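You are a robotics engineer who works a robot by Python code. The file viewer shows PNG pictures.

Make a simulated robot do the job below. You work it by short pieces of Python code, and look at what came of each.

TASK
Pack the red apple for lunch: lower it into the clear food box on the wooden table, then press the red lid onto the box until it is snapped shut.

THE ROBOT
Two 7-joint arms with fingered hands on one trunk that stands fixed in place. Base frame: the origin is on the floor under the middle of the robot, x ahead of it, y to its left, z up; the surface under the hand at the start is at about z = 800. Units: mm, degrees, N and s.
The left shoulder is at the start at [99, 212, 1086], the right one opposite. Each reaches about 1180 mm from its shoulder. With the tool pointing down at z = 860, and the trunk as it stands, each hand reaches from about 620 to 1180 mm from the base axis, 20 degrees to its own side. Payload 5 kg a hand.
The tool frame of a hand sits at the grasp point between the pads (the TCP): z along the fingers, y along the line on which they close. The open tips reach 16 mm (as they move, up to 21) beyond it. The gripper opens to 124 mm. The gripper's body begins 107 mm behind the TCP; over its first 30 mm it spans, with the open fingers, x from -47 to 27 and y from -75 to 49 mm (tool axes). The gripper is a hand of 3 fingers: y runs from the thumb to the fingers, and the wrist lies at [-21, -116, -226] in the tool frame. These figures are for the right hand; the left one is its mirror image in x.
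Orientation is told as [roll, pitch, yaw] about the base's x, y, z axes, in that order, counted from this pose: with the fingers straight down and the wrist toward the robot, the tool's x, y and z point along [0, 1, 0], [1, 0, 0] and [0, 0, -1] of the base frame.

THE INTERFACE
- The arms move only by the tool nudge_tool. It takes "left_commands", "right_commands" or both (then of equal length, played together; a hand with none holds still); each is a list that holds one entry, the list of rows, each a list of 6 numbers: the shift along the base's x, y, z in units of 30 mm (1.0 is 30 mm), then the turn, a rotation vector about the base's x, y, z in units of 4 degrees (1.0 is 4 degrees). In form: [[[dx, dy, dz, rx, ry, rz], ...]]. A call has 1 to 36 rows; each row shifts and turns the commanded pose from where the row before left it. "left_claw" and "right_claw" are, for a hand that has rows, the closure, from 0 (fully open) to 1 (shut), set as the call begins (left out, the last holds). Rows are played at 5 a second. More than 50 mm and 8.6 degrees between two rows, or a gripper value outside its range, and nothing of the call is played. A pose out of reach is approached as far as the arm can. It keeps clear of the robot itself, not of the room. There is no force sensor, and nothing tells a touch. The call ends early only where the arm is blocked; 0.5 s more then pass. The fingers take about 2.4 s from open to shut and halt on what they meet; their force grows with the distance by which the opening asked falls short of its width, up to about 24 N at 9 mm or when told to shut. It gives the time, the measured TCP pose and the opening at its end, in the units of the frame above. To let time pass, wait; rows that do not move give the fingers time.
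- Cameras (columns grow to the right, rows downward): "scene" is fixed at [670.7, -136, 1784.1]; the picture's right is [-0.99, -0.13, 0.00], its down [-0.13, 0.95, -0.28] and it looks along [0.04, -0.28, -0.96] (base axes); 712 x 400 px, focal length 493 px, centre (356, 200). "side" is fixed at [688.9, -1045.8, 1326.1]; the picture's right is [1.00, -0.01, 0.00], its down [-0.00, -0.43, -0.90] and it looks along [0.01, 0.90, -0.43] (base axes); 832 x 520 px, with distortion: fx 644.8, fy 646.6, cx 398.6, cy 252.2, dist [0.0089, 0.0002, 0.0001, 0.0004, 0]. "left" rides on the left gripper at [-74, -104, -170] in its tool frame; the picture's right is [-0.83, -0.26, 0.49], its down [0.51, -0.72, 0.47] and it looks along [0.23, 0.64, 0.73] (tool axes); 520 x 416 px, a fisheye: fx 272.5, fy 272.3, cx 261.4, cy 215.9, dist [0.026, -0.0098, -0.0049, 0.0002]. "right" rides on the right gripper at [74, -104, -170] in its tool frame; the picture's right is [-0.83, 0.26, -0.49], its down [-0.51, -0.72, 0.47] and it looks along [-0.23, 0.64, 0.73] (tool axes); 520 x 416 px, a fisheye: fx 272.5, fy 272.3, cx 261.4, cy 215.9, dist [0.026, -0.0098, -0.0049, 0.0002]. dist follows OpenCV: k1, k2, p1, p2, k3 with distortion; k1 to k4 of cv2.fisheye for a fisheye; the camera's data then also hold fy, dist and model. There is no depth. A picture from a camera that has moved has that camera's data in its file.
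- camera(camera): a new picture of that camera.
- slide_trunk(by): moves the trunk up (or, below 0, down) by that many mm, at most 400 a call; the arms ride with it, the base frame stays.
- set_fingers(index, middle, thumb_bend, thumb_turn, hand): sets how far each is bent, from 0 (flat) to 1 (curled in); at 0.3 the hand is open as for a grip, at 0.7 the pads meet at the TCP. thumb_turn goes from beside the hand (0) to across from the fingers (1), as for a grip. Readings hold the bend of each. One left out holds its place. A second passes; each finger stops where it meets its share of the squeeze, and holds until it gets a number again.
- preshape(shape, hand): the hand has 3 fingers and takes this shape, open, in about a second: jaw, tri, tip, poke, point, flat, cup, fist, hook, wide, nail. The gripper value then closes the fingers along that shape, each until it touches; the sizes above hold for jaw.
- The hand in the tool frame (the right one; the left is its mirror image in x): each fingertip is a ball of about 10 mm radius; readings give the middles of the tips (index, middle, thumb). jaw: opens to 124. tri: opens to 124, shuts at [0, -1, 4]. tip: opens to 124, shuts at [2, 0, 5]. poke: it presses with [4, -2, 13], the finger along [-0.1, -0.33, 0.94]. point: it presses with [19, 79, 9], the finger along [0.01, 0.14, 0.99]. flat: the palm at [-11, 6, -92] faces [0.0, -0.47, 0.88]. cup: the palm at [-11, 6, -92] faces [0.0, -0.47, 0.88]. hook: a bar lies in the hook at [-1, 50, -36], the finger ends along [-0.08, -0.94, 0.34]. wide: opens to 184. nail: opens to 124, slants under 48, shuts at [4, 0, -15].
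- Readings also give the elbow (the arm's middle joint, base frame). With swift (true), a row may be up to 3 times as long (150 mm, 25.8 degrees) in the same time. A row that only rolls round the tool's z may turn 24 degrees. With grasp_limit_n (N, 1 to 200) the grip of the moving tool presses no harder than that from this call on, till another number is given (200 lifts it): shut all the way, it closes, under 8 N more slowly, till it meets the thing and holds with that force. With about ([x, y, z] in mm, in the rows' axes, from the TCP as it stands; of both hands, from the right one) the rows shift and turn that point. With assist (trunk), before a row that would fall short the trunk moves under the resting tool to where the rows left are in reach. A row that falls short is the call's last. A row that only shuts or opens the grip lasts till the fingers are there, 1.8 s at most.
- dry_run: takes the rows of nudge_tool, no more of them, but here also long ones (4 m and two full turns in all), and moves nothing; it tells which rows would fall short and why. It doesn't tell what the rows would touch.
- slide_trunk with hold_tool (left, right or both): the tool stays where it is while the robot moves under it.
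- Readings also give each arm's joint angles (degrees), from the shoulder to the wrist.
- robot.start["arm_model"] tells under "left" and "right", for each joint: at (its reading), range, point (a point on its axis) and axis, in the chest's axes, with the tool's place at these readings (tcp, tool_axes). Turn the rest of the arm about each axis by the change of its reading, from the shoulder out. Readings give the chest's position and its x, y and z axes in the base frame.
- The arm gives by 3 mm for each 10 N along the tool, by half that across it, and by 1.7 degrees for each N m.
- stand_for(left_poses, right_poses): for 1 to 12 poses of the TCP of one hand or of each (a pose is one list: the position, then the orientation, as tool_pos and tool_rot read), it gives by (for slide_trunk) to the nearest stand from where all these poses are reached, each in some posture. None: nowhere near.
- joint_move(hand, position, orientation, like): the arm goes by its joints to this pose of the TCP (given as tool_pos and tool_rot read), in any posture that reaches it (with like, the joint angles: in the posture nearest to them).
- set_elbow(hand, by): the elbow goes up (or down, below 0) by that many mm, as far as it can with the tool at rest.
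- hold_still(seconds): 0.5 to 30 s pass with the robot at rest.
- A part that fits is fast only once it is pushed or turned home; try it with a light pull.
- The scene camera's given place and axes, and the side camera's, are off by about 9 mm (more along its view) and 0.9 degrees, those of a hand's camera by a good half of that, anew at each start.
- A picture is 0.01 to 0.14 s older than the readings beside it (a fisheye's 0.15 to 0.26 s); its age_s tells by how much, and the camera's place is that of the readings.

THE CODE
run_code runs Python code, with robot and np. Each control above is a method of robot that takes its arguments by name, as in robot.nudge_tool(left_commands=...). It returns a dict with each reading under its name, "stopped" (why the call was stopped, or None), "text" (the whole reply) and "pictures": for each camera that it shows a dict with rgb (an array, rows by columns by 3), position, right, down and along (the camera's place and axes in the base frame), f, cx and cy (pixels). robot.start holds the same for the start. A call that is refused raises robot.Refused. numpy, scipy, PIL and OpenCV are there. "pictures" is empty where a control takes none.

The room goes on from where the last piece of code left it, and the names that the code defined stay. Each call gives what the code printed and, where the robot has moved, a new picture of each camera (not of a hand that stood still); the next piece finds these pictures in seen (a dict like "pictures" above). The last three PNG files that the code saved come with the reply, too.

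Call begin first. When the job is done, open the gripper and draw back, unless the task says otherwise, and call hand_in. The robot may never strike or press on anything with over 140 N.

Request:
begin()

```text
The code runs in /workdir/runs/start0.
time: 0.0
left_tool_pos: [778.2, -61.3, 1148.2]
left_tool_rot: [0.0, 0.0, 0.0]
left_opening: 123.9
left_shape: jaw
left_bend: [0.3, 0.3, 0.3, 0.97]
left_fingertips: [[-8.9, 71.0, 4.6], [15.9, 72.4, 5.1], [0.6, -72.6, 1.6]]
left_joint angles: [124.6, 13.3, -51.0, 94.2, 50.4, -115.2, 58.4]
left_elbow: [570.1, 294.9, 1093.9]
right_tool_pos: [493.7, -505.9, 1101.1]
right_tool_rot: [0.1, 0.0, -0.1]
right_opening: 123.6
right_shape: jaw
right_bend: [0.3, 0.3, 0.3, 0.97]
right_fingertips: [[8.2, 70.4, 3.9], [-15.5, 72.0, 5.1], [0.3, -72.3, 1.7]]
right_joint angles: [33.4, 76.9, 50.0, 125.7, 87.2, -103.5, 26.0]
right_elbow: [120.5, -681.4, 1002.3]
trunk travel left (down, up): [-275.0, 288.0]
chest position: [84.0, 0.8, 1098.1]
chest axes: [[0.8074, 0.0, -0.59], [0.0, 1.0, 0.0], [0.59, 0.0, 0.8074]]
at 0 s; pictures: scene, right, left, side
```

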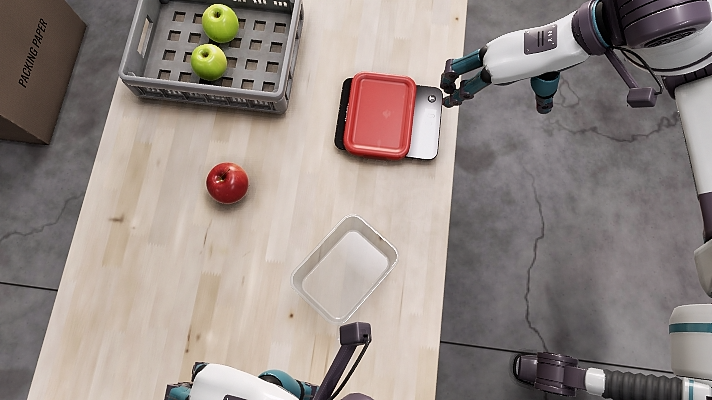

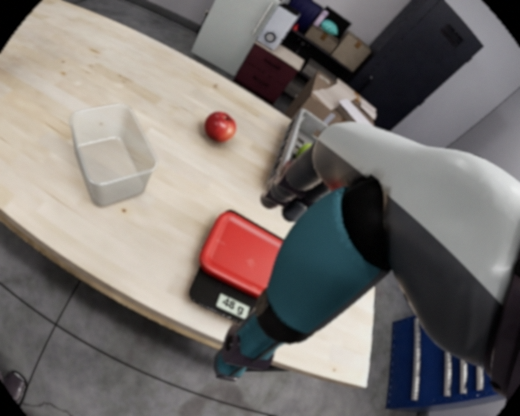

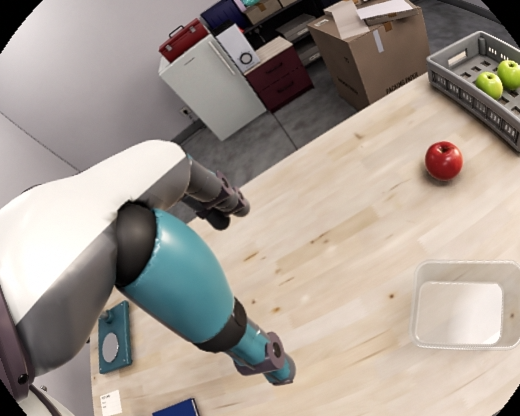

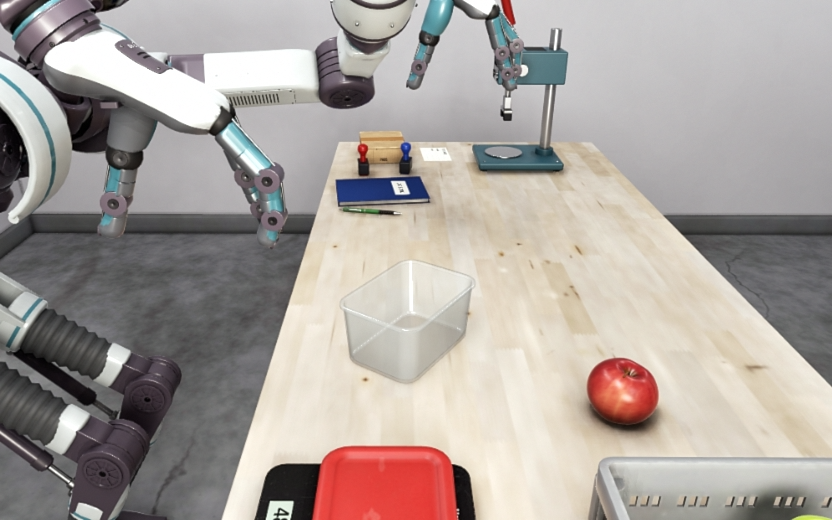

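```python
import cv2, os, pickle
from PIL import Image
from scipy.spatial.transform import Rotation as Rot
from scipy.optimize import least_squares
print(robot.start.keys())
P0=robot.start['pictures']
for k,v in P0.items():
    print(k,{a:b for a,b in v.items() if a!='rgb'}, v['rgb'].shape)
print(robot.start['arm_model'])
def crop(p,box,s,name,grid=None):
    x0,y0,x1,y1=box
    im=cv2.resize(np.ascontiguousarray(p['rgb'][y0:y1,x0:x1]),None,fx=s,fy=s,interpolation=cv2.INTER_CUBIC)
    if grid:
        for x in range((x0//grid+1)*grid,x1,grid):
            X=int((x-x0+.5)*s); cv2.line(im,(X,0),(X,8),(0,0,255),1); cv2.putText(im,str(x),(X-12,20),0,.4,(0,0,255),1)
        for y in range((y0//grid+1)*grid,y1,grid):
            Y=int((y-y0+.5)*s); cv2.line(im,(0,Y),(8,Y),(0,0,255),1); cv2.putText(im,str(y),(10,Y+4),0,.4,(0,0,255),1)
    Image.fromarray(im).save(name)
    return im
crop(P0['scene'],(270,50,470,340),4,'a.png',20)
crop(P0['side'],(240,240,500,520),4,'b.png',20)
crop(P0['right'],(50,80,330,340),4,'c.png',20)
```

```text
dict_keys(['stopped', 'text', 'time', 'left_tool_pos', 'left_tool_rot', 'left_opening', 'left_shape', 'left_bend', 'left_fingertips', 'left_joint angles', 'left_elbow', 'right_tool_pos', 'right_tool_rot', 'right_opening', 'right_shape', 'right_bend', 'right_fingertips', 'right_joint angles', 'right_elbow', 'trunk travel left (down, up)', 'chest position', 'chest axes', 'pictures', 'arm_model'])
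scene {'position': array([ 670.7, -136. , 1784.1]), 'right': array([-0.9914, -0.1307,  0.    ]), 'down': array([-0.1254,  0.9516, -0.2806]), 'along': array([ 0.0367, -0.2782, -0.9598]), 'f': 493.1, 'cx': 356.0, 'cy': 200.0, 'age_s': 0.02} (400, 712, 3)
right {'position': array([ 391.5, -433. , 1271.5]), 'right': array([ 0.2623, -0.8297,  0.4928]), 'down': array([-0.7206, -0.508 , -0.4718]), 'along': array([ 0.6418, -0.2314, -0.7311]), 'f': 272.5, 'cx': 261.4, 'cy': 215.9, 'fy': 272.3, 'dist': array([ 0.026 , -0.0098, -0.0049,  0.0002]), 'model': 'fisheye', 'age_s': 0.212} (416, 520, 3)
left {'position': array([ 673. , -135.2, 1317.5]), 'right': array([-0.2622, -0.8302, -0.4919]), 'down': array([-0.7223,  0.5069, -0.4705]), 'along': array([ 0.64  ,  0.2318, -0.7326]), 'f': 272.5, 'cx': 261.4, 'cy': 215.9, 'fy': 272.3, 'dist': array([ 0.026 , -0.0098, -0.0049,  0.0002]), 'model': 'fisheye', 'age_s': 0.192} (416, 520, 3)
side {'position': array([  688.9, -1045.8,  1326.1]), 'right': array([ 1.    , -0.0068,  0.    ]), 'down': array([-0.0029, -0.4302, -0.9027]), 'along': array([ 0.0062,  0.9027, -0.4302]), 'f': 644.8, 'cx': 398.6, 'cy': 252.2, 'fy': 646.6, 'dist': array([0.0089, 0.0002, 0.0001, 0.0004, 0.    ]), 'model': 'radial', 'age_s': 0.015} (520, 832, 3)
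{'left': {'at': [124.58, 13.28, -50.96, 94.22, 50.39, -115.17, 58.4], 'range': [[-66.0, 170.0], [-23.0, 147.0], [-147.0, 147.0], [2.0, 144.0], [-164.0, 164.0], [-115.0, 115.0], [-172.0, 172.0]], 'point': [[20.0, 127.9, 0.0], [20.0, 211.7, 0.0], [135.0, 244.7, 79.3], [395.8, 294.4, 286.5], [385.9, 191.7, 389.5], [305.2, -39.7, 562.9], [357.8, -39.7, 547.0]], 'axis': [[0.0, -1.0, 0.0], [-0.5675, 0.0, 0.8234], [-0.8014, -0.2296, -0.5523], [0.5599, -0.613, -0.5574], [0.269, 0.7708, -0.5775], [-0.2468, -0.5244, -0.8149], [-0.957, -0.0004, 0.2901]], 'slides': [False, False, False, False, False, False, False], 'tcp': [531.7, -61.0, 449.1], 'tool_axes': [[-0.0005, 1.0, -0.0004], [0.8076, 0.0007, 0.5897], [0.5897, 0.0, -0.8076]]}, 'right': {'at': [33.41, 76.86, 49.99, 125.67, 87.21, -103.52, 26.01], 'range': [[-66.0, 170.0], [-23.0, 147.0], [-147.0, 147.0], [2.0, 144.0], [-164.0, 164.0], [-115.0, 115.0], [-172.0, 172.0]], 'point': [[20.0, -128.0, 0.0], [20.0, -211.7, 0.0], [38.0, -351.5, -27.2], [84.4, -683.9, -55.7], [94.8, -655.7, 86.9], [103.7, -527.6, 358.4], [156.3, -527.6, 342.5]], 'axis': [[0.0, -1.0, 0.0], [-0.8348, 0.0, -0.5506], [0.1252, -0.9738, -0.1898], [-0.9841, -0.1462, 0.1009], [0.0294, 0.4264, 0.904], [0.1271, -0.8987, 0.4198], [0.9571, 0.0001, -0.2897]], 'slides': [False, False, False, False, False, False, False], 'tcp': [330.2, -506.2, 244.7], 'tool_axes': [[-0.0001, 1.0, 0.0], [0.8074, 0.0, 0.5901], [0.5901, 0.0, -0.8074]]}}
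at 0 s; pictures: a.png, b.png, c.png
```

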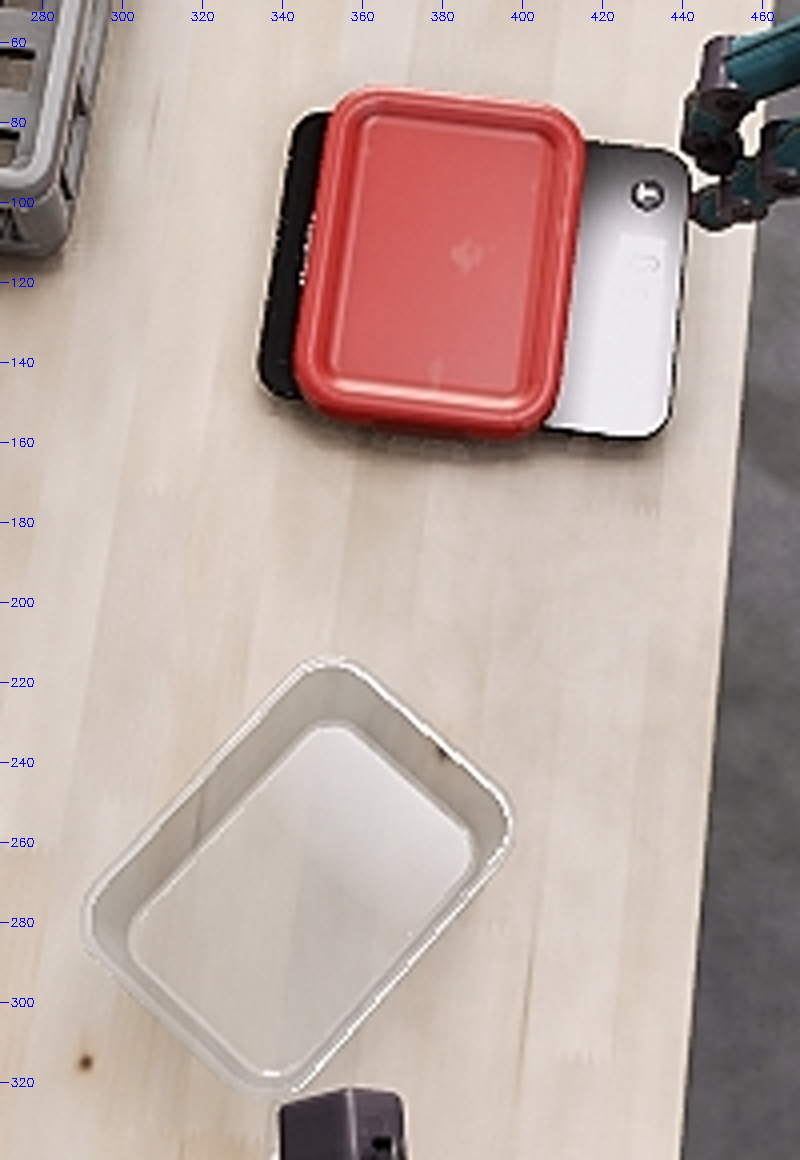

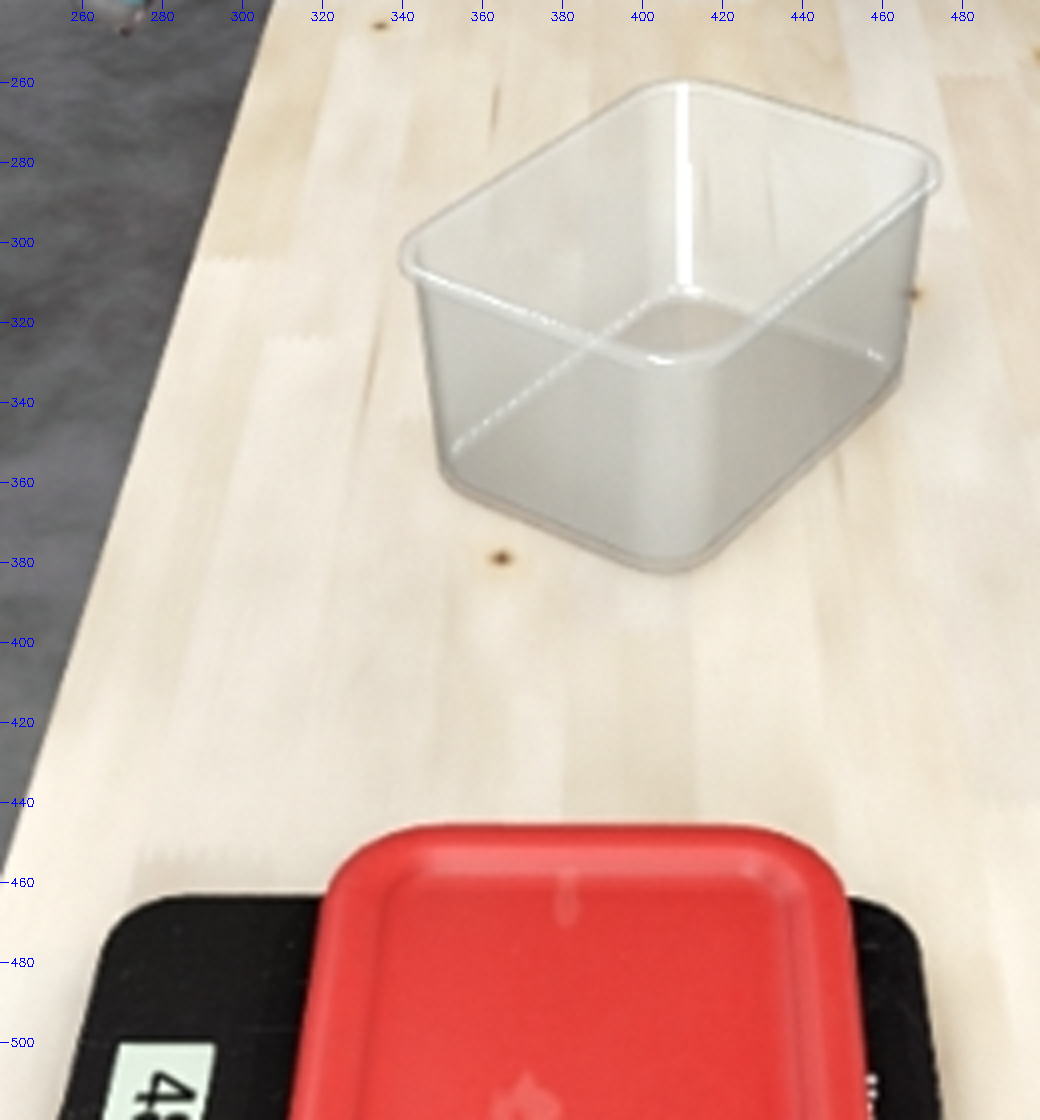

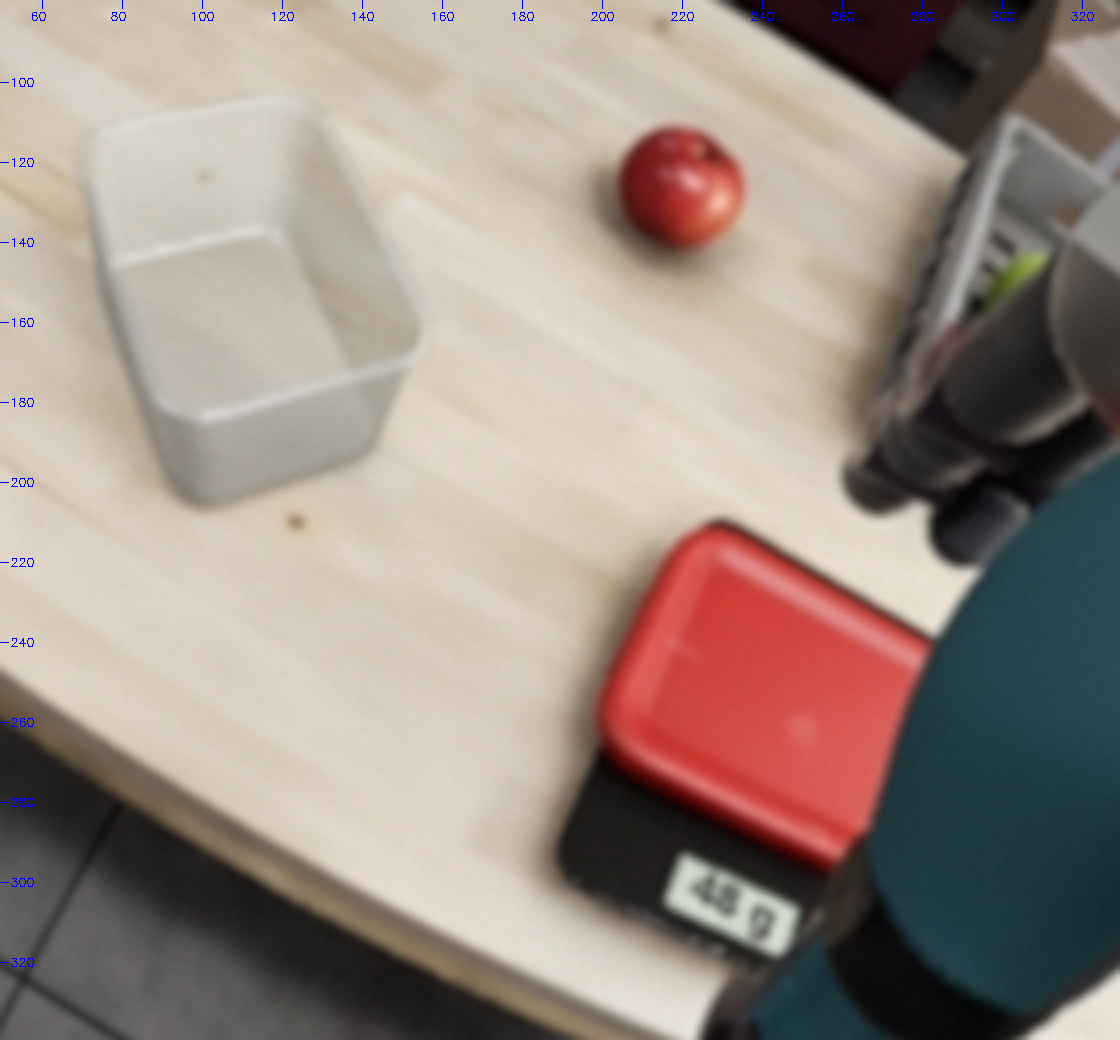

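```python
def camR(p): return np.array([p['right'],p['down'],p['along']])
def Kd(p):
    K=np.array([[p['f'],0,p['cx']],[0,p.get('fy',p['f']),p['cy']],[0,0,1.]])
    return K,np.array(p.get('dist',np.zeros(5)),float)
def proj(p,X):
    X=np.atleast_2d(np.array(X,float)); Xc=(X-p['position'])@camR(p).T
    K,d=Kd(p)
    if p.get('model')=='fisheye':
        r=np.hypot(Xc[:,0],Xc[:,1]); th=np.arctan2(r,Xc[:,2])
        td=th*(1+d[0]*th**2+d[1]*th**4+d[2]*th**6+d[3]*th**8)
        s=td/np.maximum(r,1e-9)
        return np.c_[K[0,0]*Xc[:,0]*s+K[0,2],K[1,1]*Xc[:,1]*s+K[1,2]]
    uv,_=cv2.projectPoints(Xc.reshape(-1,1,3),np.zeros(3),np.zeros(3),K,d)
    return uv.reshape(-1,2)
def ray(p,uv):
    K,d=Kd(p); uv=np.array(uv,float).reshape(-1,1,2)
    if p.get('model')=='fisheye': n=cv2.fisheye.undistortPoints(uv,K,d)
    else: n=cv2.undistortPoints(uv,K,d)
    v=np.r_[n.ravel(),1]@camR(p); return v/np.linalg.norm(v)
def onz(p,uv,z):
    v=ray(p,uv); return p['position']+v*(z-p['position'][2])/v[2]
def tri(obs):
    A=np.zeros((3,3));b=np.zeros(3)
    for p,uv in obs:
        v=ray(p,uv);M=np.eye(3)-np.outer(v,v);A+=M;b+=M@p['position']
    X=np.linalg.solve(A,b)
    return X,[np.round(proj(p,X)[0]-uv,1) for p,uv in obs]
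np.set_printoptions(precision=2,suppress=True,linewidth=160)
S,D,L,R=P0['scene'],P0['side'],P0['left'],P0['right']
print('apple',tri([(S,(227,183)),(D,(623,391)),(L,(444,161)),(R,(220,126))]))
print('knot1',tri([(S,(290.5,315)),(D,(468,313)),(L,(391,296)),(R,(100,123))]))
print('knot2',tri([(S,(380,238)),(D,(364.7,378.7)),(R,(123.3,210))]))
print('lid mark',tri([(S,(386,113)),(D,(371,515)),(R,(250,261.5))]))
for uv in [(352,214),(397,254),(338,324),(290,279)]: print(onz(S,uv,890))
for uv in [(355,70),(417,77),(408,160),(342,153)]: print(onz(S,uv,830))
crop(L,(380,100,520,400),4,'a.png',20)
crop(D,(560,330,700,460),6,'b.png',20)
crop(S,(190,150,270,220),8,'c.png',10)
```

```text
apple (array([ 967.49, -399.06,  832.8 ]), [array([0.5, 6.8]), array([-2.3, -3.8]), array([-1.3, -1.5]), array([5.5, 3.3])])
knot1 (array([ 798.15, -156.73,  798.83]), [array([1.7, 9.2]), array([-4.8, -2.3]), array([ 0.3, -3. ]), array([7.5, 1.9])])
knot2 (array([ 644.54, -333.91,  801.06]), [array([1.6, 6.9]), array([-2.6, -1.5]), array([8.4, 0.3])])
lid mark (array([ 665.89, -595.37,  833.71]), [array([0.7, 6.5]), array([ 0.4, -0.1]), array([6.8, 0.6])])
[ 708.75 -367.08  890.  ]
[ 617.02 -302.86  890.  ]
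[ 706.59 -165.62  890.  ]
[ 803.56 -232.33  890.  ]
[ 748.   -705.57  830.  ]
[ 612.09 -706.16  830.  ]
[ 611.97 -511.9   830.  ]
[ 749.23 -509.43  830.  ]
at 0 s; pictures: a.png, b.png, c.png
```

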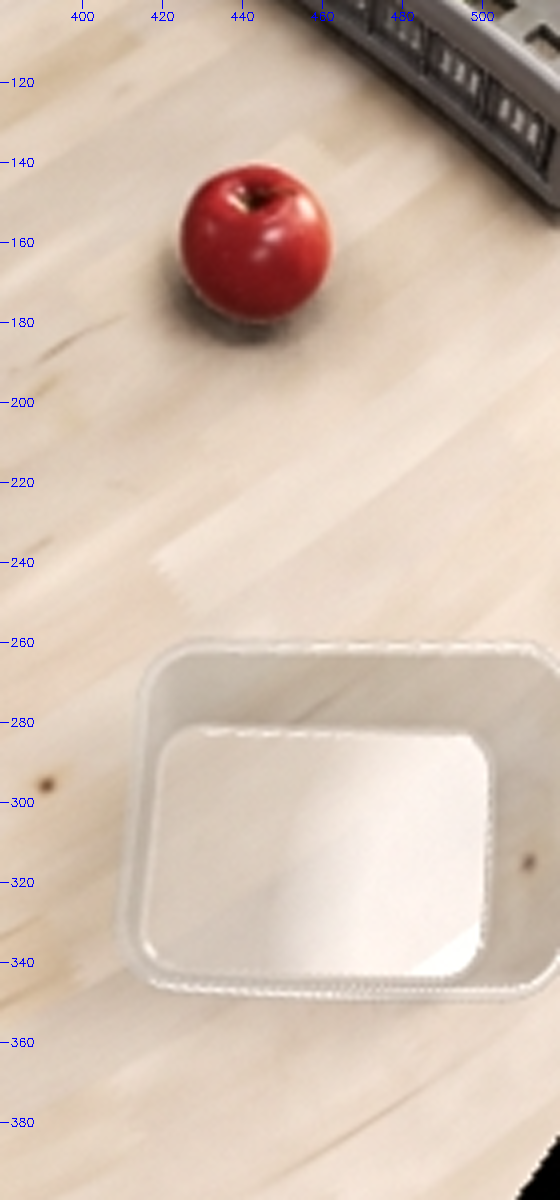

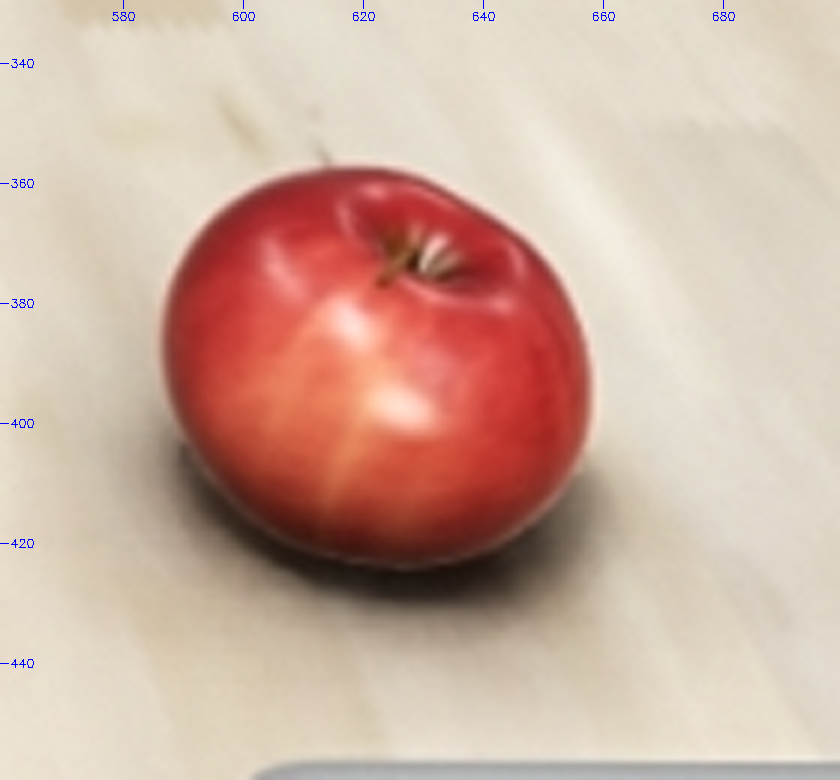

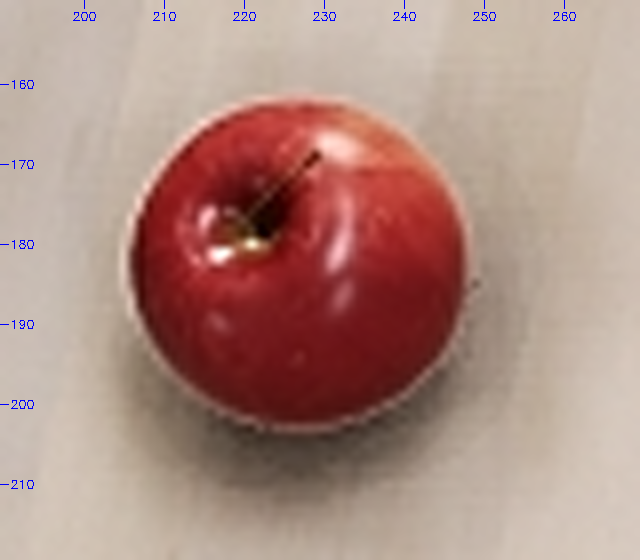

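```python
R0=np.array([[0,1,0],[1,0,0],[0,0,-1.]]).T
def RM(rpy): return Rot.from_euler('xyz',rpy,degrees=True).as_matrix()@R0
def RPY(M): return Rot.from_matrix(M@R0.T).as_euler('xyz',degrees=True)
st=dict(robot.start)
def upd(r):
    global st
    st.update({k:v for k,v in r.items() if k not in('pictures',)})
    if r.get('stopped'): print('STOPPED',r['stopped'])
    return r
def pose(h): return np.array(st[h+'_tool_pos'],float),RM(st[h+'_tool_rot'])
def rows_to(p0,M0,p1,M1,step=25,astep=5):
    dp=np.array(p1,float)-p0; rv=Rot.from_matrix(M1@M0.T).as_rotvec(degrees=True)
    n=max(1,int(np.ceil(max(np.linalg.norm(dp)/step,np.linalg.norm(rv)/astep))))
    return [list(map(float,np.r_[dp/n/30,rv/n/4]))]*n
def mk(h,p,rpy=None,step=25,astep=5):
    p0,M0=pose(h); M1=M0 if rpy is None else RM(rpy)
    return rows_to(p0,M0,p,M1,step,astep)
def show(h):
    print(h,'t',st['time'],st[h+'_tool_pos'],st[h+'_tool_rot'],'open',st[h+'_opening'],'J',st[h+'_joint angles'],'elb',st[h+'_elbow'])
def go(h,p,rpy=None,step=25,astep=5,claw=None,**kw):
    rows=mk(h,p,rpy,step,astep)
    for i in range(0,len(rows),36):
        a={h+'_commands':[rows[i:i+36]]}
        if claw is not None: a[h+'_claw']=claw
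        r=upd(robot.nudge_tool(**a,**kw))
        if r.get('stopped'): break
    show(h); return r
def dry(h,p,rpy=None):
    r=robot.dry_run(**{h+'_commands':[mk(h,p,rpy,50,8)]}); print(r['text']); return r
views=[]
def addview(c,p,s):
    q=dict(p); q['cam']=c
    if c in('left','right'):
        q['tp']=np.array(s[c+'_tool_pos'],float); q['tM']=RM(s[c+'_tool_rot'])
    q['st']={k:v for k,v in s.items() if k not in('pictures','arm_model','text')}
    views.append(q); return q
for c in P0: addview(c,P0[c],robot.start)
def snap(c):
    r=robot.camera(camera=c); upd(r)
    return addview(c,r['pictures'][c],st)
dry('left',[740,60,1050],[0,0,-30])
dry('right',[680,-600,1000],[0,0,0])
dry('right',[967,-399,960],[0,0,55])
print(robot.stand_for(right_poses=[[967,-399,835,0,0,55],[710,-265,840,0,0,55],[680,-600,830,0,0,0],[710,-265,890,0,0,-35]])['text'])
```

```text
every row is in reach
left fingertips at the last pose, as now bent (base frame): [[796.0, 17.0, 1045.0], [809.0, 38.0, 1044.0], [676.0, 96.0, 1047.0]]
every row is in reach
right fingertips at the last pose, as now bent (base frame): [[751.0, -591.0, 996.0], [752.0, -616.0, 995.0], [608.0, -600.0, 998.0]]
every row is in reach
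right fingertips at the last pose, as now bent (base frame): [[1000.0, -336.0, 956.0], [1021.0, -350.0, 955.0], [926.0, -459.0, 958.0]]
by: -100.0
at 0 s; pictures: scene, side
```

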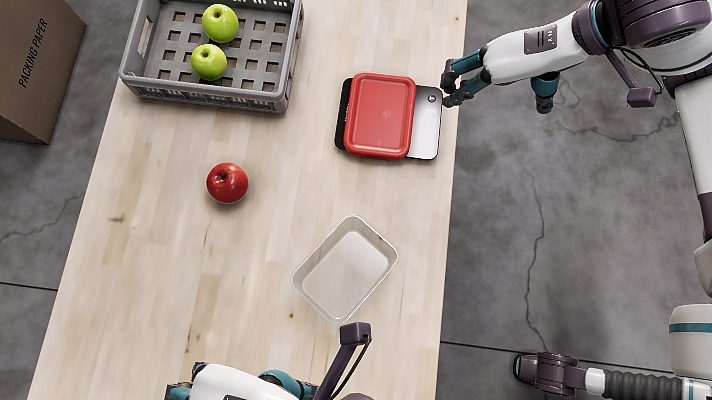

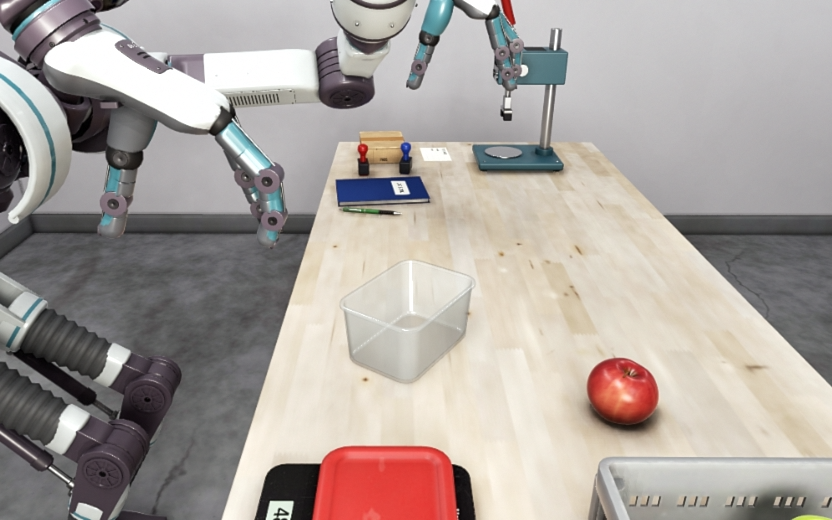

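```python
ims=[]
for p,r in [([760,-100,1080],[0,0,-35]),([800,-60,1020],[0,0,-60]),([740,60,1050],[0,0,-30])]:
    go('left',p,r); upd(robot.hold_still(seconds=0.5)); q=snap('left'); ims.append(q['rgb']); snap('scene'); snap('side')
Image.fromarray(np.hstack(ims)).save('a.png')
```

```text
left t 1.9 [758.5, -99.8, 1078.8] [0.1, 0.0, -34.9] open 123.9 J [122.1, 19.8, -57.7, 98.1, 66.5, -91.9, 35.3] elb [558.5, 346.2, 1076.1]
left t 4.1 [799.3, -59.5, 1020.8] [-0.1, -0.1, -59.9] open 123.9 J [115.7, 23.1, -54.9, 90.5, 78.4, -83.6, 1.4] elb [547.0, 372.9, 1030.6]
left t 6.2 [736.1, 61.5, 1051.6] [0.1, -0.2, -30.3] open 123.9 J [116.6, 37.6, -52.8, 110.5, 70.3, -92.1, 33.9] elb [494.0, 480.5, 1042.2]
at 7 s; pictures: scene, left, side, a.png
```

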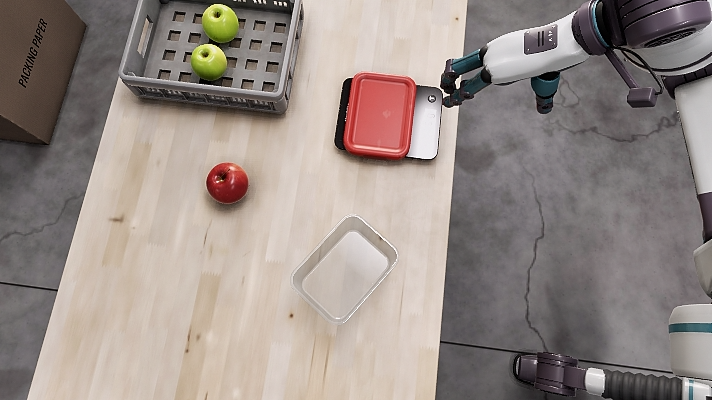

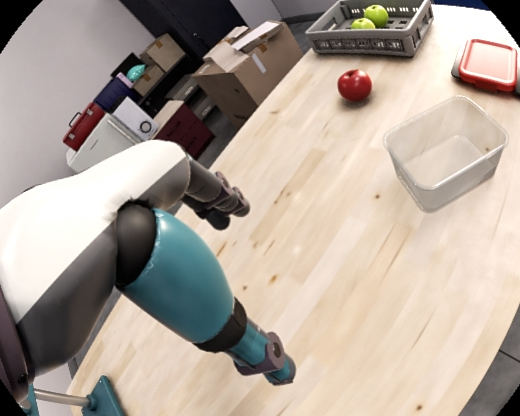

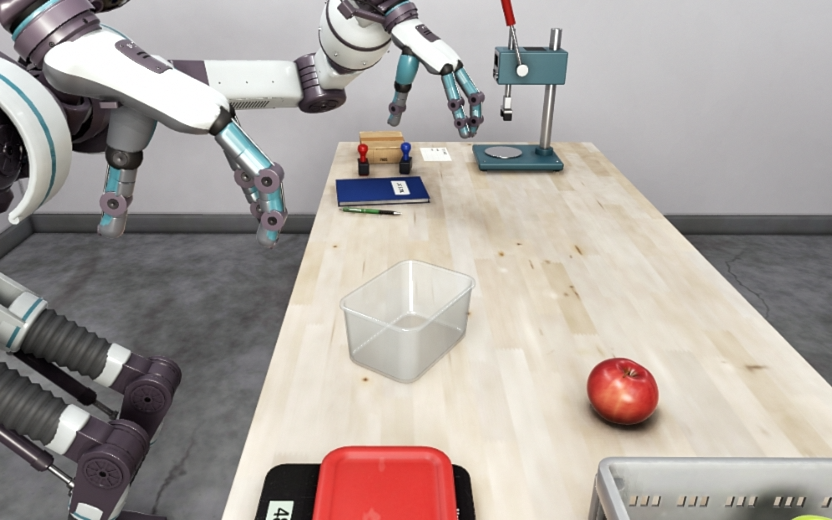

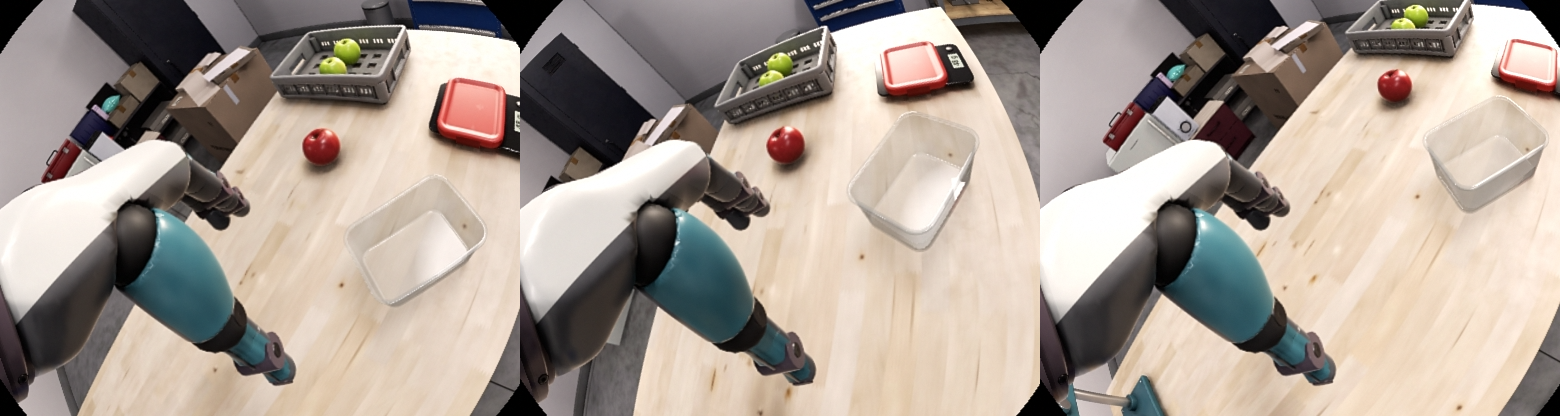

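```python
ims=[]
for p,r in [([640,-640,1030],[0,0,0]),([660,-620,960],[0,0,-25]),([700,-420,1020],[0,0,10]),([720,-400,1020],[0,0,55])]:
    go('right',p,r); upd(robot.hold_still(seconds=0.5)); show('right'); q=snap('right'); ims.append(q['rgb']); snap('scene'); snap('side'); snap('left')
Image.fromarray(np.vstack([np.hstack(ims[:2]),np.hstack(ims[2:])])).save('a.png')
```

```text
right t 8.9 [639.6, -643.6, 1027.0] [0.1, 0.3, 0.0] open 123.6 J [28.8, 85.2, 32.9, 100.7, 84.5, -79.4, 8.2] elb [125.6, -688.8, 1062.1]
right t 9.4 [639.8, -643.6, 1027.0] [0.0, -0.1, 0.0] open 123.6 J [28.8, 85.0, 33.0, 100.8, 84.3, -79.4, 8.2] elb [126.2, -691.9, 1058.9]
right t 11.0 [659.3, -617.6, 963.4] [-0.1, 0.3, -24.7] open 123.6 J [24.2, 88.1, 26.5, 108.7, 68.1, -77.1, 42.7] elb [134.3, -689.8, 1075.1]
right t 11.5 [659.2, -617.8, 963.5] [-0.2, 0.1, -24.6] open 123.6 J [24.3, 88.0, 26.5, 108.7, 68.1, -77.2, 42.6] elb [130.4, -690.1, 1080.3]
right t 13.9 [701.5, -419.2, 1021.1] [0.0, 0.1, 9.5] open 123.6 J [13.7, 109.3, 30.9, 112.2, 93.8, -55.9, 26.2] elb [193.5, -655.4, 1234.2]
right t 14.4 [701.4, -419.0, 1021.3] [0.1, 0.1, 9.5] open 123.6 J [13.7, 109.3, 31.0, 112.2, 93.9, -55.9, 26.2] elb [193.5, -655.4, 1234.2]
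right t 16.8 [719.5, -398.7, 1017.6] [0.0, 0.1, 55.0] open 123.6 J [-3.0, 112.7, 44.2, 97.2, 129.5, -60.0, -38.5] elb [250.3, -643.1, 1230.9]
right t 17.3 [719.4, -398.2, 1017.5] [-0.1, 0.0, 55.0] open 123.6 J [-3.0, 112.6, 44.2, 97.3, 129.4, -59.8, -38.4] elb [249.0, -646.4, 1230.5]
at 17 s; pictures: scene, right, side, a.png
```

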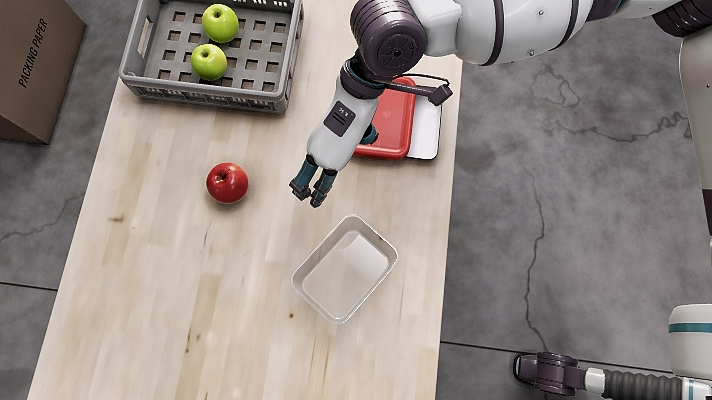

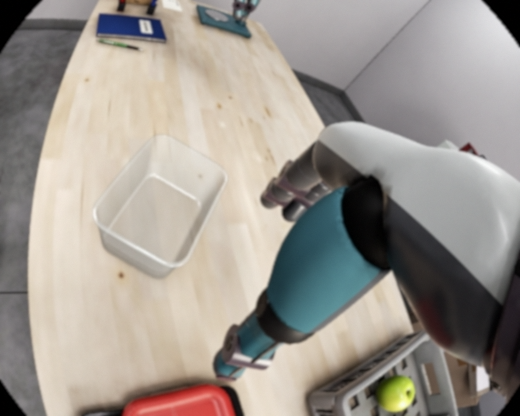

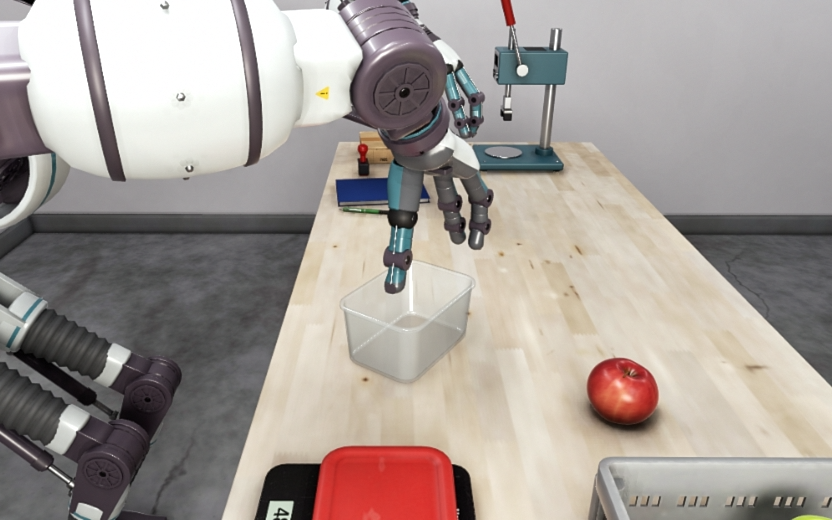

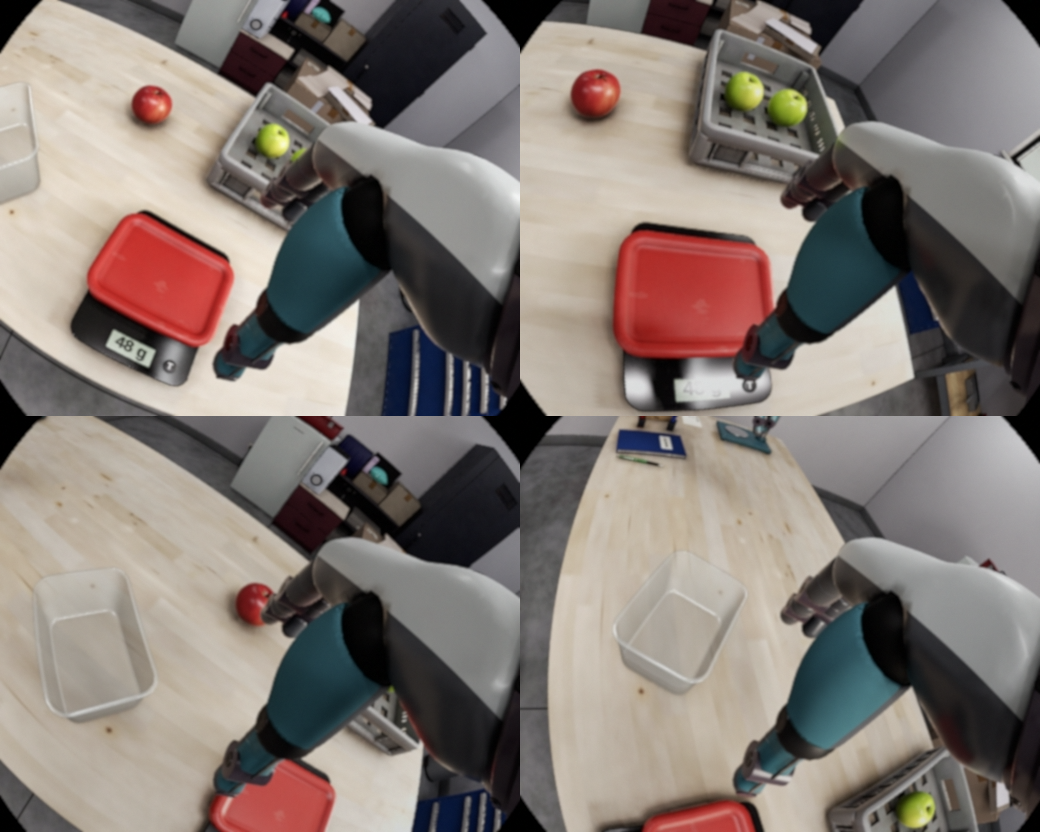

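```python
cams=['scene','side','left','right']
cal={c:np.zeros(6) for c in cams}; ZT=800.
def fix(p,c=None,cal_=None):
    c=c or p['cam']; d=(cal_ or cal)[c]
    Rm=camR(p); U,_,Vt=np.linalg.svd(Rm); Rm=U@Vt
    q=dict(p); q['position']=p['position']+d[:3]@Rm
    R2=Rot.from_rotvec(d[3:],degrees=True).as_matrix()@Rm
    q['right'],q['down'],q['along']=R2
    return q
for i,v in enumerate(views): print(i,v['cam'],v['position'])
def ortho(p,z,box=(540,1200,-560,350),s=1.0):
    xs=np.arange(box[0],box[1],s); ys=np.arange(box[2],box[3],s)
    X,Y=np.meshgrid(xs,ys); uv=proj(p,np.c_[X.ravel(),Y.ravel(),np.full(X.size,z)]).astype(np.float32)
    return cv2.remap(p['rgb'],uv[:,0].reshape(X.shape),uv[:,1].reshape(X.shape),cv2.INTER_CUBIC)
use=[0,3,1,2,4,7,10,13,17,21,25]
ims=[ortho(fix(views[i]),800,s=2) for i in use]+[0*ortho(views[0],800,s=2)]
ims=[np.clip((a.astype(float)-cv2.GaussianBlur(a,(0,0),12))*5+128,0,255).astype(np.uint8) for a in ims]
Image.fromarray(np.vstack([np.hstack(ims[i:i+4]) for i in (0,4,8)])).save('a.png')
```

```text
0 scene [ 670.7 -136.  1784.1]
1 right [ 391.5 -433.  1271.5]
2 left [ 673.  -135.2 1317.5]
3 side [  688.9 -1045.8  1326.1]
4 left [ 631.7 -101.1 1247. ]
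5 scene [ 670.7 -136.  1784.1]
6 side [  688.9 -1045.8  1326.1]
7 left [ 685.2   -6.8 1190.9]
8 scene [ 670.7 -136.  1784.1]
9 side [  688.9 -1045.8  1326.1]
10 left [ 608.6   49.7 1220.3]
11 scene [ 670.7 -136.  1784.1]
12 side [  688.9 -1045.8  1326.1]
13 right [ 535.9 -568.7 1197.6]
14 scene [ 670.7 -136.  1784.1]
15 side [  688.9 -1045.8  1326.1]
16 left [ 608.7   49.7 1220.2]
17 right [ 598.6 -509.6 1134.6]
18 scene [ 670.7 -136.  1784.1]
19 side [  688.9 -1045.8  1326.1]
20 left [ 608.7   49.8 1220.2]
21 right [ 587.2 -363.9 1191.2]
22 scene [ 670.7 -136.  1784.1]
23 side [  688.9 -1045.8  1326.1]
24 left [ 608.6   49.6 1220.2]
25 right [ 601.7 -441.2 1188.8]
26 scene [ 670.7 -136.  1784.1]
27 side [  688.9 -1045.8  1326.1]
28 left [ 608.8   49.8 1220.2]
at 17 s; pictures: a.png
```

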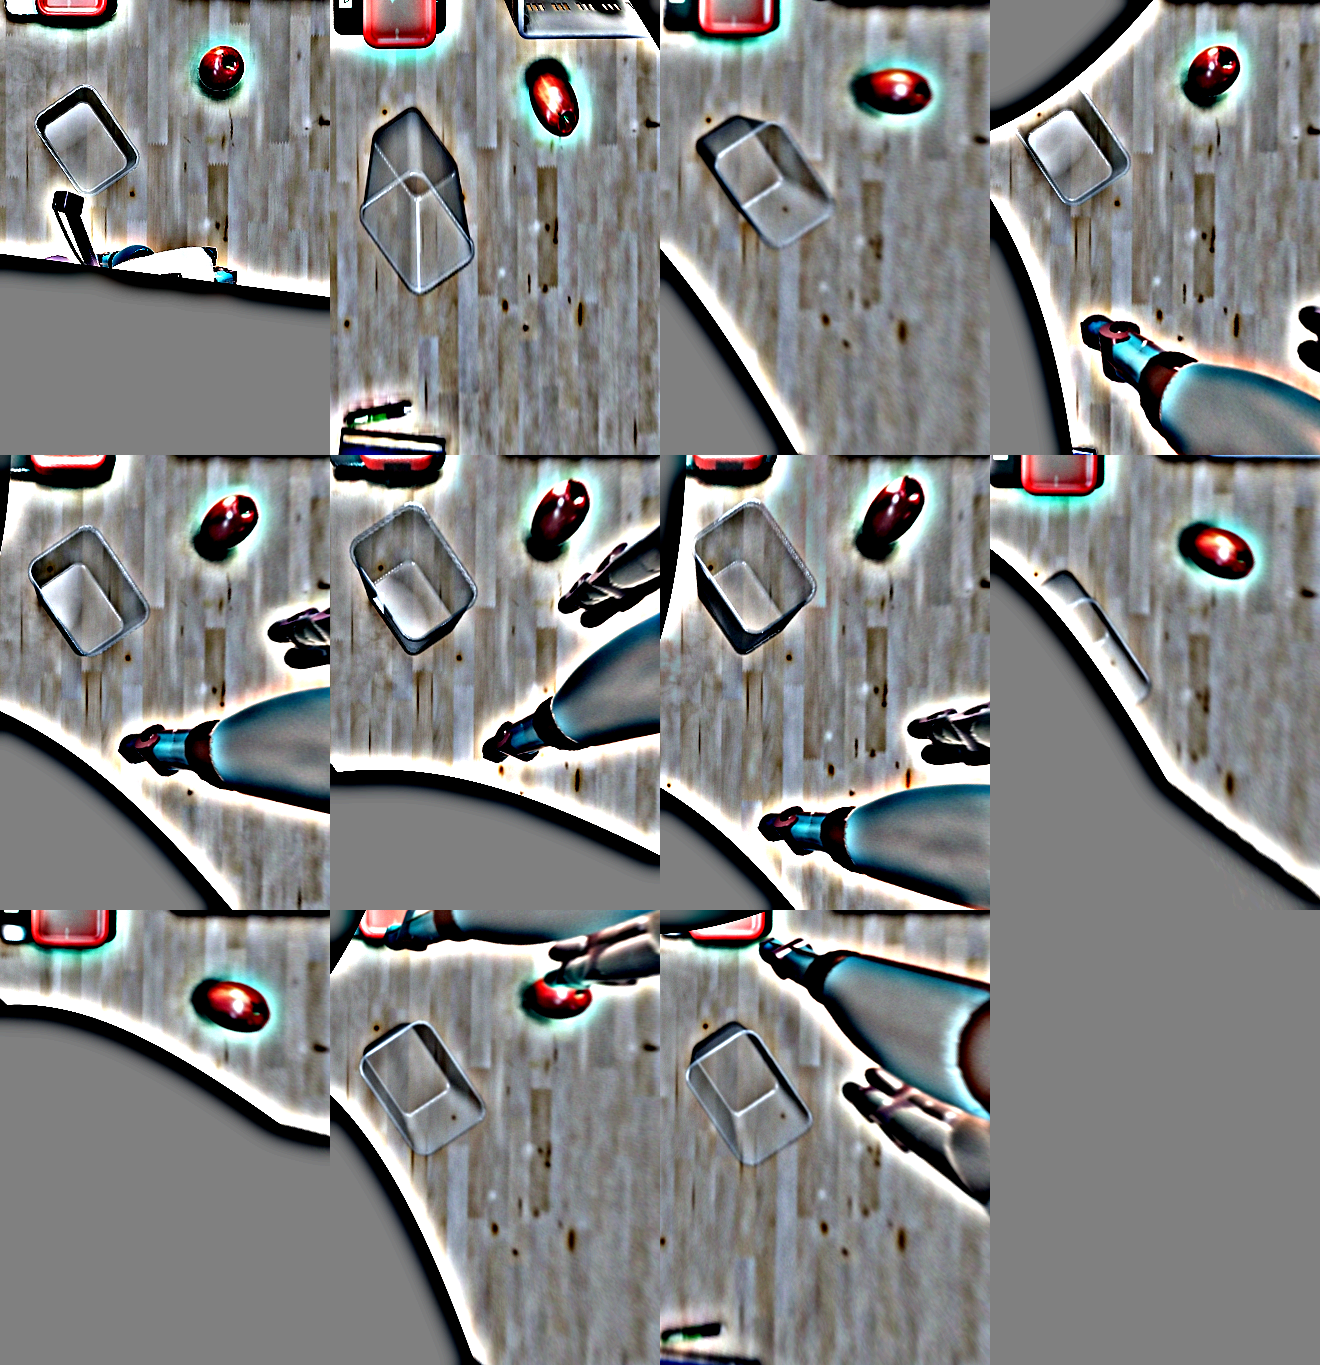

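```python
import itertools
BOX=(520,1240,-900,350)
def woodmask(p):
    im=cv2.GaussianBlur(p['rgb'],(0,0),1.5).astype(float)
    r,g,b=im[...,0],im[...,1],im[...,2]
    m=(r>130)&(r-b>10)&(r-g<35)&(r>=g)&(g>=b)
    m=cv2.morphologyEx(m.astype(np.uint8),cv2.MORPH_CLOSE,np.ones((7,7),np.uint8))
    # box and apple
    c=np.array([715,-258]);u=np.array([np.cos(.96),np.sin(.96)]);w=np.array([-u[1],u[0]])
    pts=[np.r_[c+a*u*108+b_*w*82,z] for a in(-1,1) for b_ in(-1,1) for z in(795,900)]
    h=cv2.convexHull(proj(p,pts).astype(np.int32)); cv2.fillConvexPoly(m,h,0)
    pts=[[967+a*55,-399+b_*55,z] for a in(-1,1) for b_ in(-1,1) for z in(795,870)]
    h=cv2.convexHull(proj(p,pts).astype(np.int32)); cv2.fillConvexPoly(m,h,0)
    return cv2.erode(m,np.ones((5,5),np.uint8))
SC=1.5
def orth2(p,z):
    q=dict(p); m=woodmask(p); q['rgb']=m.astype(np.float32); M=ortho(q,z,BOX,SC)>0.9
    q['rgb']=p['rgb'].astype(np.float32)@np.array([.2,.4,.4],np.float32); g=ortho(q,z,BOX,SC)
    Mf=M.astype(np.float32)
    g=cv2.GaussianBlur(g,(0,0),1.5)-cv2.GaussianBlur(g*Mf,(0,0),7)/np.maximum(cv2.GaussianBlur(Mf,(0,0),7),1e-3)
    return g*Mf,M
def match(use,rad,thr):
    F={i:fix(views[i]) for i in use}; O={i:orth2(F[i],ZT) for i in use}; out=[]; h=20
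    for a,b in itertools.combinations(use,2):
        ga,ma=O[a]; gb,mb=O[b]
        ok=cv2.erode((ma&mb).astype(np.uint8),np.ones((2*h+3,2*h+3),np.uint8))
        e=cv2.cornerMinEigenVal(ga,21,3)*ok
        pts=cv2.goodFeaturesToTrack(ga,40,0.02,22,mask=ok,blockSize=15)
        if pts is None: continue
        for x,y in pts.reshape(-1,2).astype(int):
            if min(x,y)<h+rad or x+h+rad>=ga.shape[1] or y+h+rad>=ga.shape[0]: continue
            r=cv2.matchTemplate(gb[y-h-rad:y+h+rad+1,x-h-rad:x+h+rad+1],ga[y-h:y+h+1,x-h:x+h+1],cv2.TM_CCOEFF_NORMED)
            _,mx,_,(i,j)=cv2.minMaxLoc(r)
            if mx<thr or i in(0,2*rad) or j in(0,2*rad): continue
            cxx=2*r[j,i]-r[j,i-1]-r[j,i+1]; cyy=2*r[j,i]-r[j-1,i]-r[j+1,i]
            if cyy<0.006 or cxx<0.006: continue
            dx=i-rad+(r[j,i+1]-r[j,i-1])/2/cxx; dy=j-rad+(r[j+1,i]-r[j-1,i])/2/cyy
            A=[BOX[0]+x*SC,BOX[2]+y*SC,ZT]; B=[A[0]+dx*SC,A[1]+dy*SC,ZT]
            out.append((a,b,proj(F[a],A)[0],proj(F[b],B)[0]))
    return out
def rays_c(p,uv):
    K,d=Kd(p); uv=np.array(uv,float).reshape(-1,1,2)
    n=(cv2.fisheye.undistortPoints(uv,K,d) if p.get('model')=='fisheye' else cv2.undistortPoints(uv,K,d)).reshape(-1,2)
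    return np.c_[n,np.ones(len(n))]
extra=[]  # (view, X, uv, weight)
def solve(ms,use):
    global ZT
    ia=np.array([m[0] for m in ms]); ib=np.array([m[1] for m in ms])
    ra=np.array([rays_c(views[m[0]],m[2])[0] for m in ms]); rb=np.array([rays_c(views[m[1]],m[3])[0] for m in ms])
    def res(x,full=False):
        c={k:x[6*i:6*i+6] for i,k in enumerate(cams)}; z=x[24]
        Pp=np.zeros((len(views),3));Rr=np.zeros((len(views),3,3))
        for n,i in enumerate(use):
            q=fix(views[i],cal_=c); d=x[25+6*n:31+6*n]
            Pp[i]=q['position']+d[:3];Rr[i]=Rot.from_rotvec(d[3:],degrees=True).as_matrix()@camR(q)
        def hit(i,r):
            v=np.einsum('ni,nij->nj',r,Rr[i]); t=(z-Pp[i][:,2])/v[:,2]; return Pp[i]+v*t[:,None],t*np.linalg.norm(v,axis=1)
        (A,ta),(B,tb)=hit(ia,ra),hit(ib,rb)
        e=(A-B)[:,:2]
        if full: return e
        e=e/ (np.hypot(ta,tb)[:,None]/800)*0.7
        e=np.sign(e)*np.sqrt(np.log1p(e**2))
        pr=[]
        for k in cams:
            s=1 if k in('scene','side') else .6
            pr+=list(c[k]/np.array([5,5,8,.55,.55,.55])/s)
        for n,i in enumerate(use):
            s=1 if views[i]['cam'] in('left','right') else 0.02
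            pr+=list(x[25+6*n:31+6*n]/np.array([.4,.4,.4,.08,.08,.08])/s)
        ex=[]
        for vi,X,uv,w in extra: ex+=list((proj(fix(views[vi],cal_=c),X)[0]-uv)*w)
        return np.r_[e.ravel(),pr,ex,(z-800)/10]
    x0=np.r_[np.concatenate([cal[k] for k in cams]),ZT,np.zeros(6*len(use))]
    s=least_squares(res,x0,x_scale='jac',max_nfev=40)
    for i,k in enumerate(cams): cal[k]=s.x[6*i:6*i+6]
    ZT=s.x[24]; e=res(s.x,True)
    sd=np.sqrt(np.diag(np.linalg.inv(s.jac.T@s.jac)))
    print(len(ms),'median err',np.median(np.abs(e),axis=0),'ZT',ZT,sd[24]); 
    for i,k in enumerate(cams): print(k,cal[k],sd[6*i:6*i+6])
use=[5,3,1,2,4,7,10,13,17,21,25,11]
ms=match(use,22,0.7); solve(ms,use)
ms=match(use,5,0.65); solve(ms,use)
```

```text
634 median err [0.21 0.4 ] ZT 801.4735739649443 2.335374887596748
scene [ 6.09  1.73 -5.47  0.88 -0.14  0.  ] [3.04 3.13 2.65 0.17 0.18 0.11]
side [-3.96 -3.11 -1.28 -0.15  0.46  0.34] [2.53 2.77 2.93 0.1  0.13 0.13]
left [ 3.85 -3.92  4.56  0.31 -0.16 -0.44] [1.27 1.28 1.77 0.08 0.09 0.09]
right [ 6.09  2.81  7.43  0.3  -0.05 -0.7 ] [1.24 1.22 1.72 0.07 0.07 0.08]
806 median err [0.22 0.37] ZT 801.2268549873368 2.2972216437718127
scene [ 7.36  1.33 -5.22  0.92 -0.08 -0.05] [2.66 2.77 2.54 0.15 0.16 0.1 ]
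side [-3.95 -3.83 -2.23 -0.11  0.47  0.3 ] [2.28 2.42 2.38 0.07 0.12 0.07]
left [ 4.14 -3.43  4.68  0.26 -0.15 -0.48] [1.23 1.23 1.73 0.07 0.08 0.08]
right [ 6.36  2.89  7.32  0.34 -0.04 -0.71] [1.2  1.18 1.69 0.07 0.06 0.08]
at 17 s; pictures: none, as the robot has not moved
```

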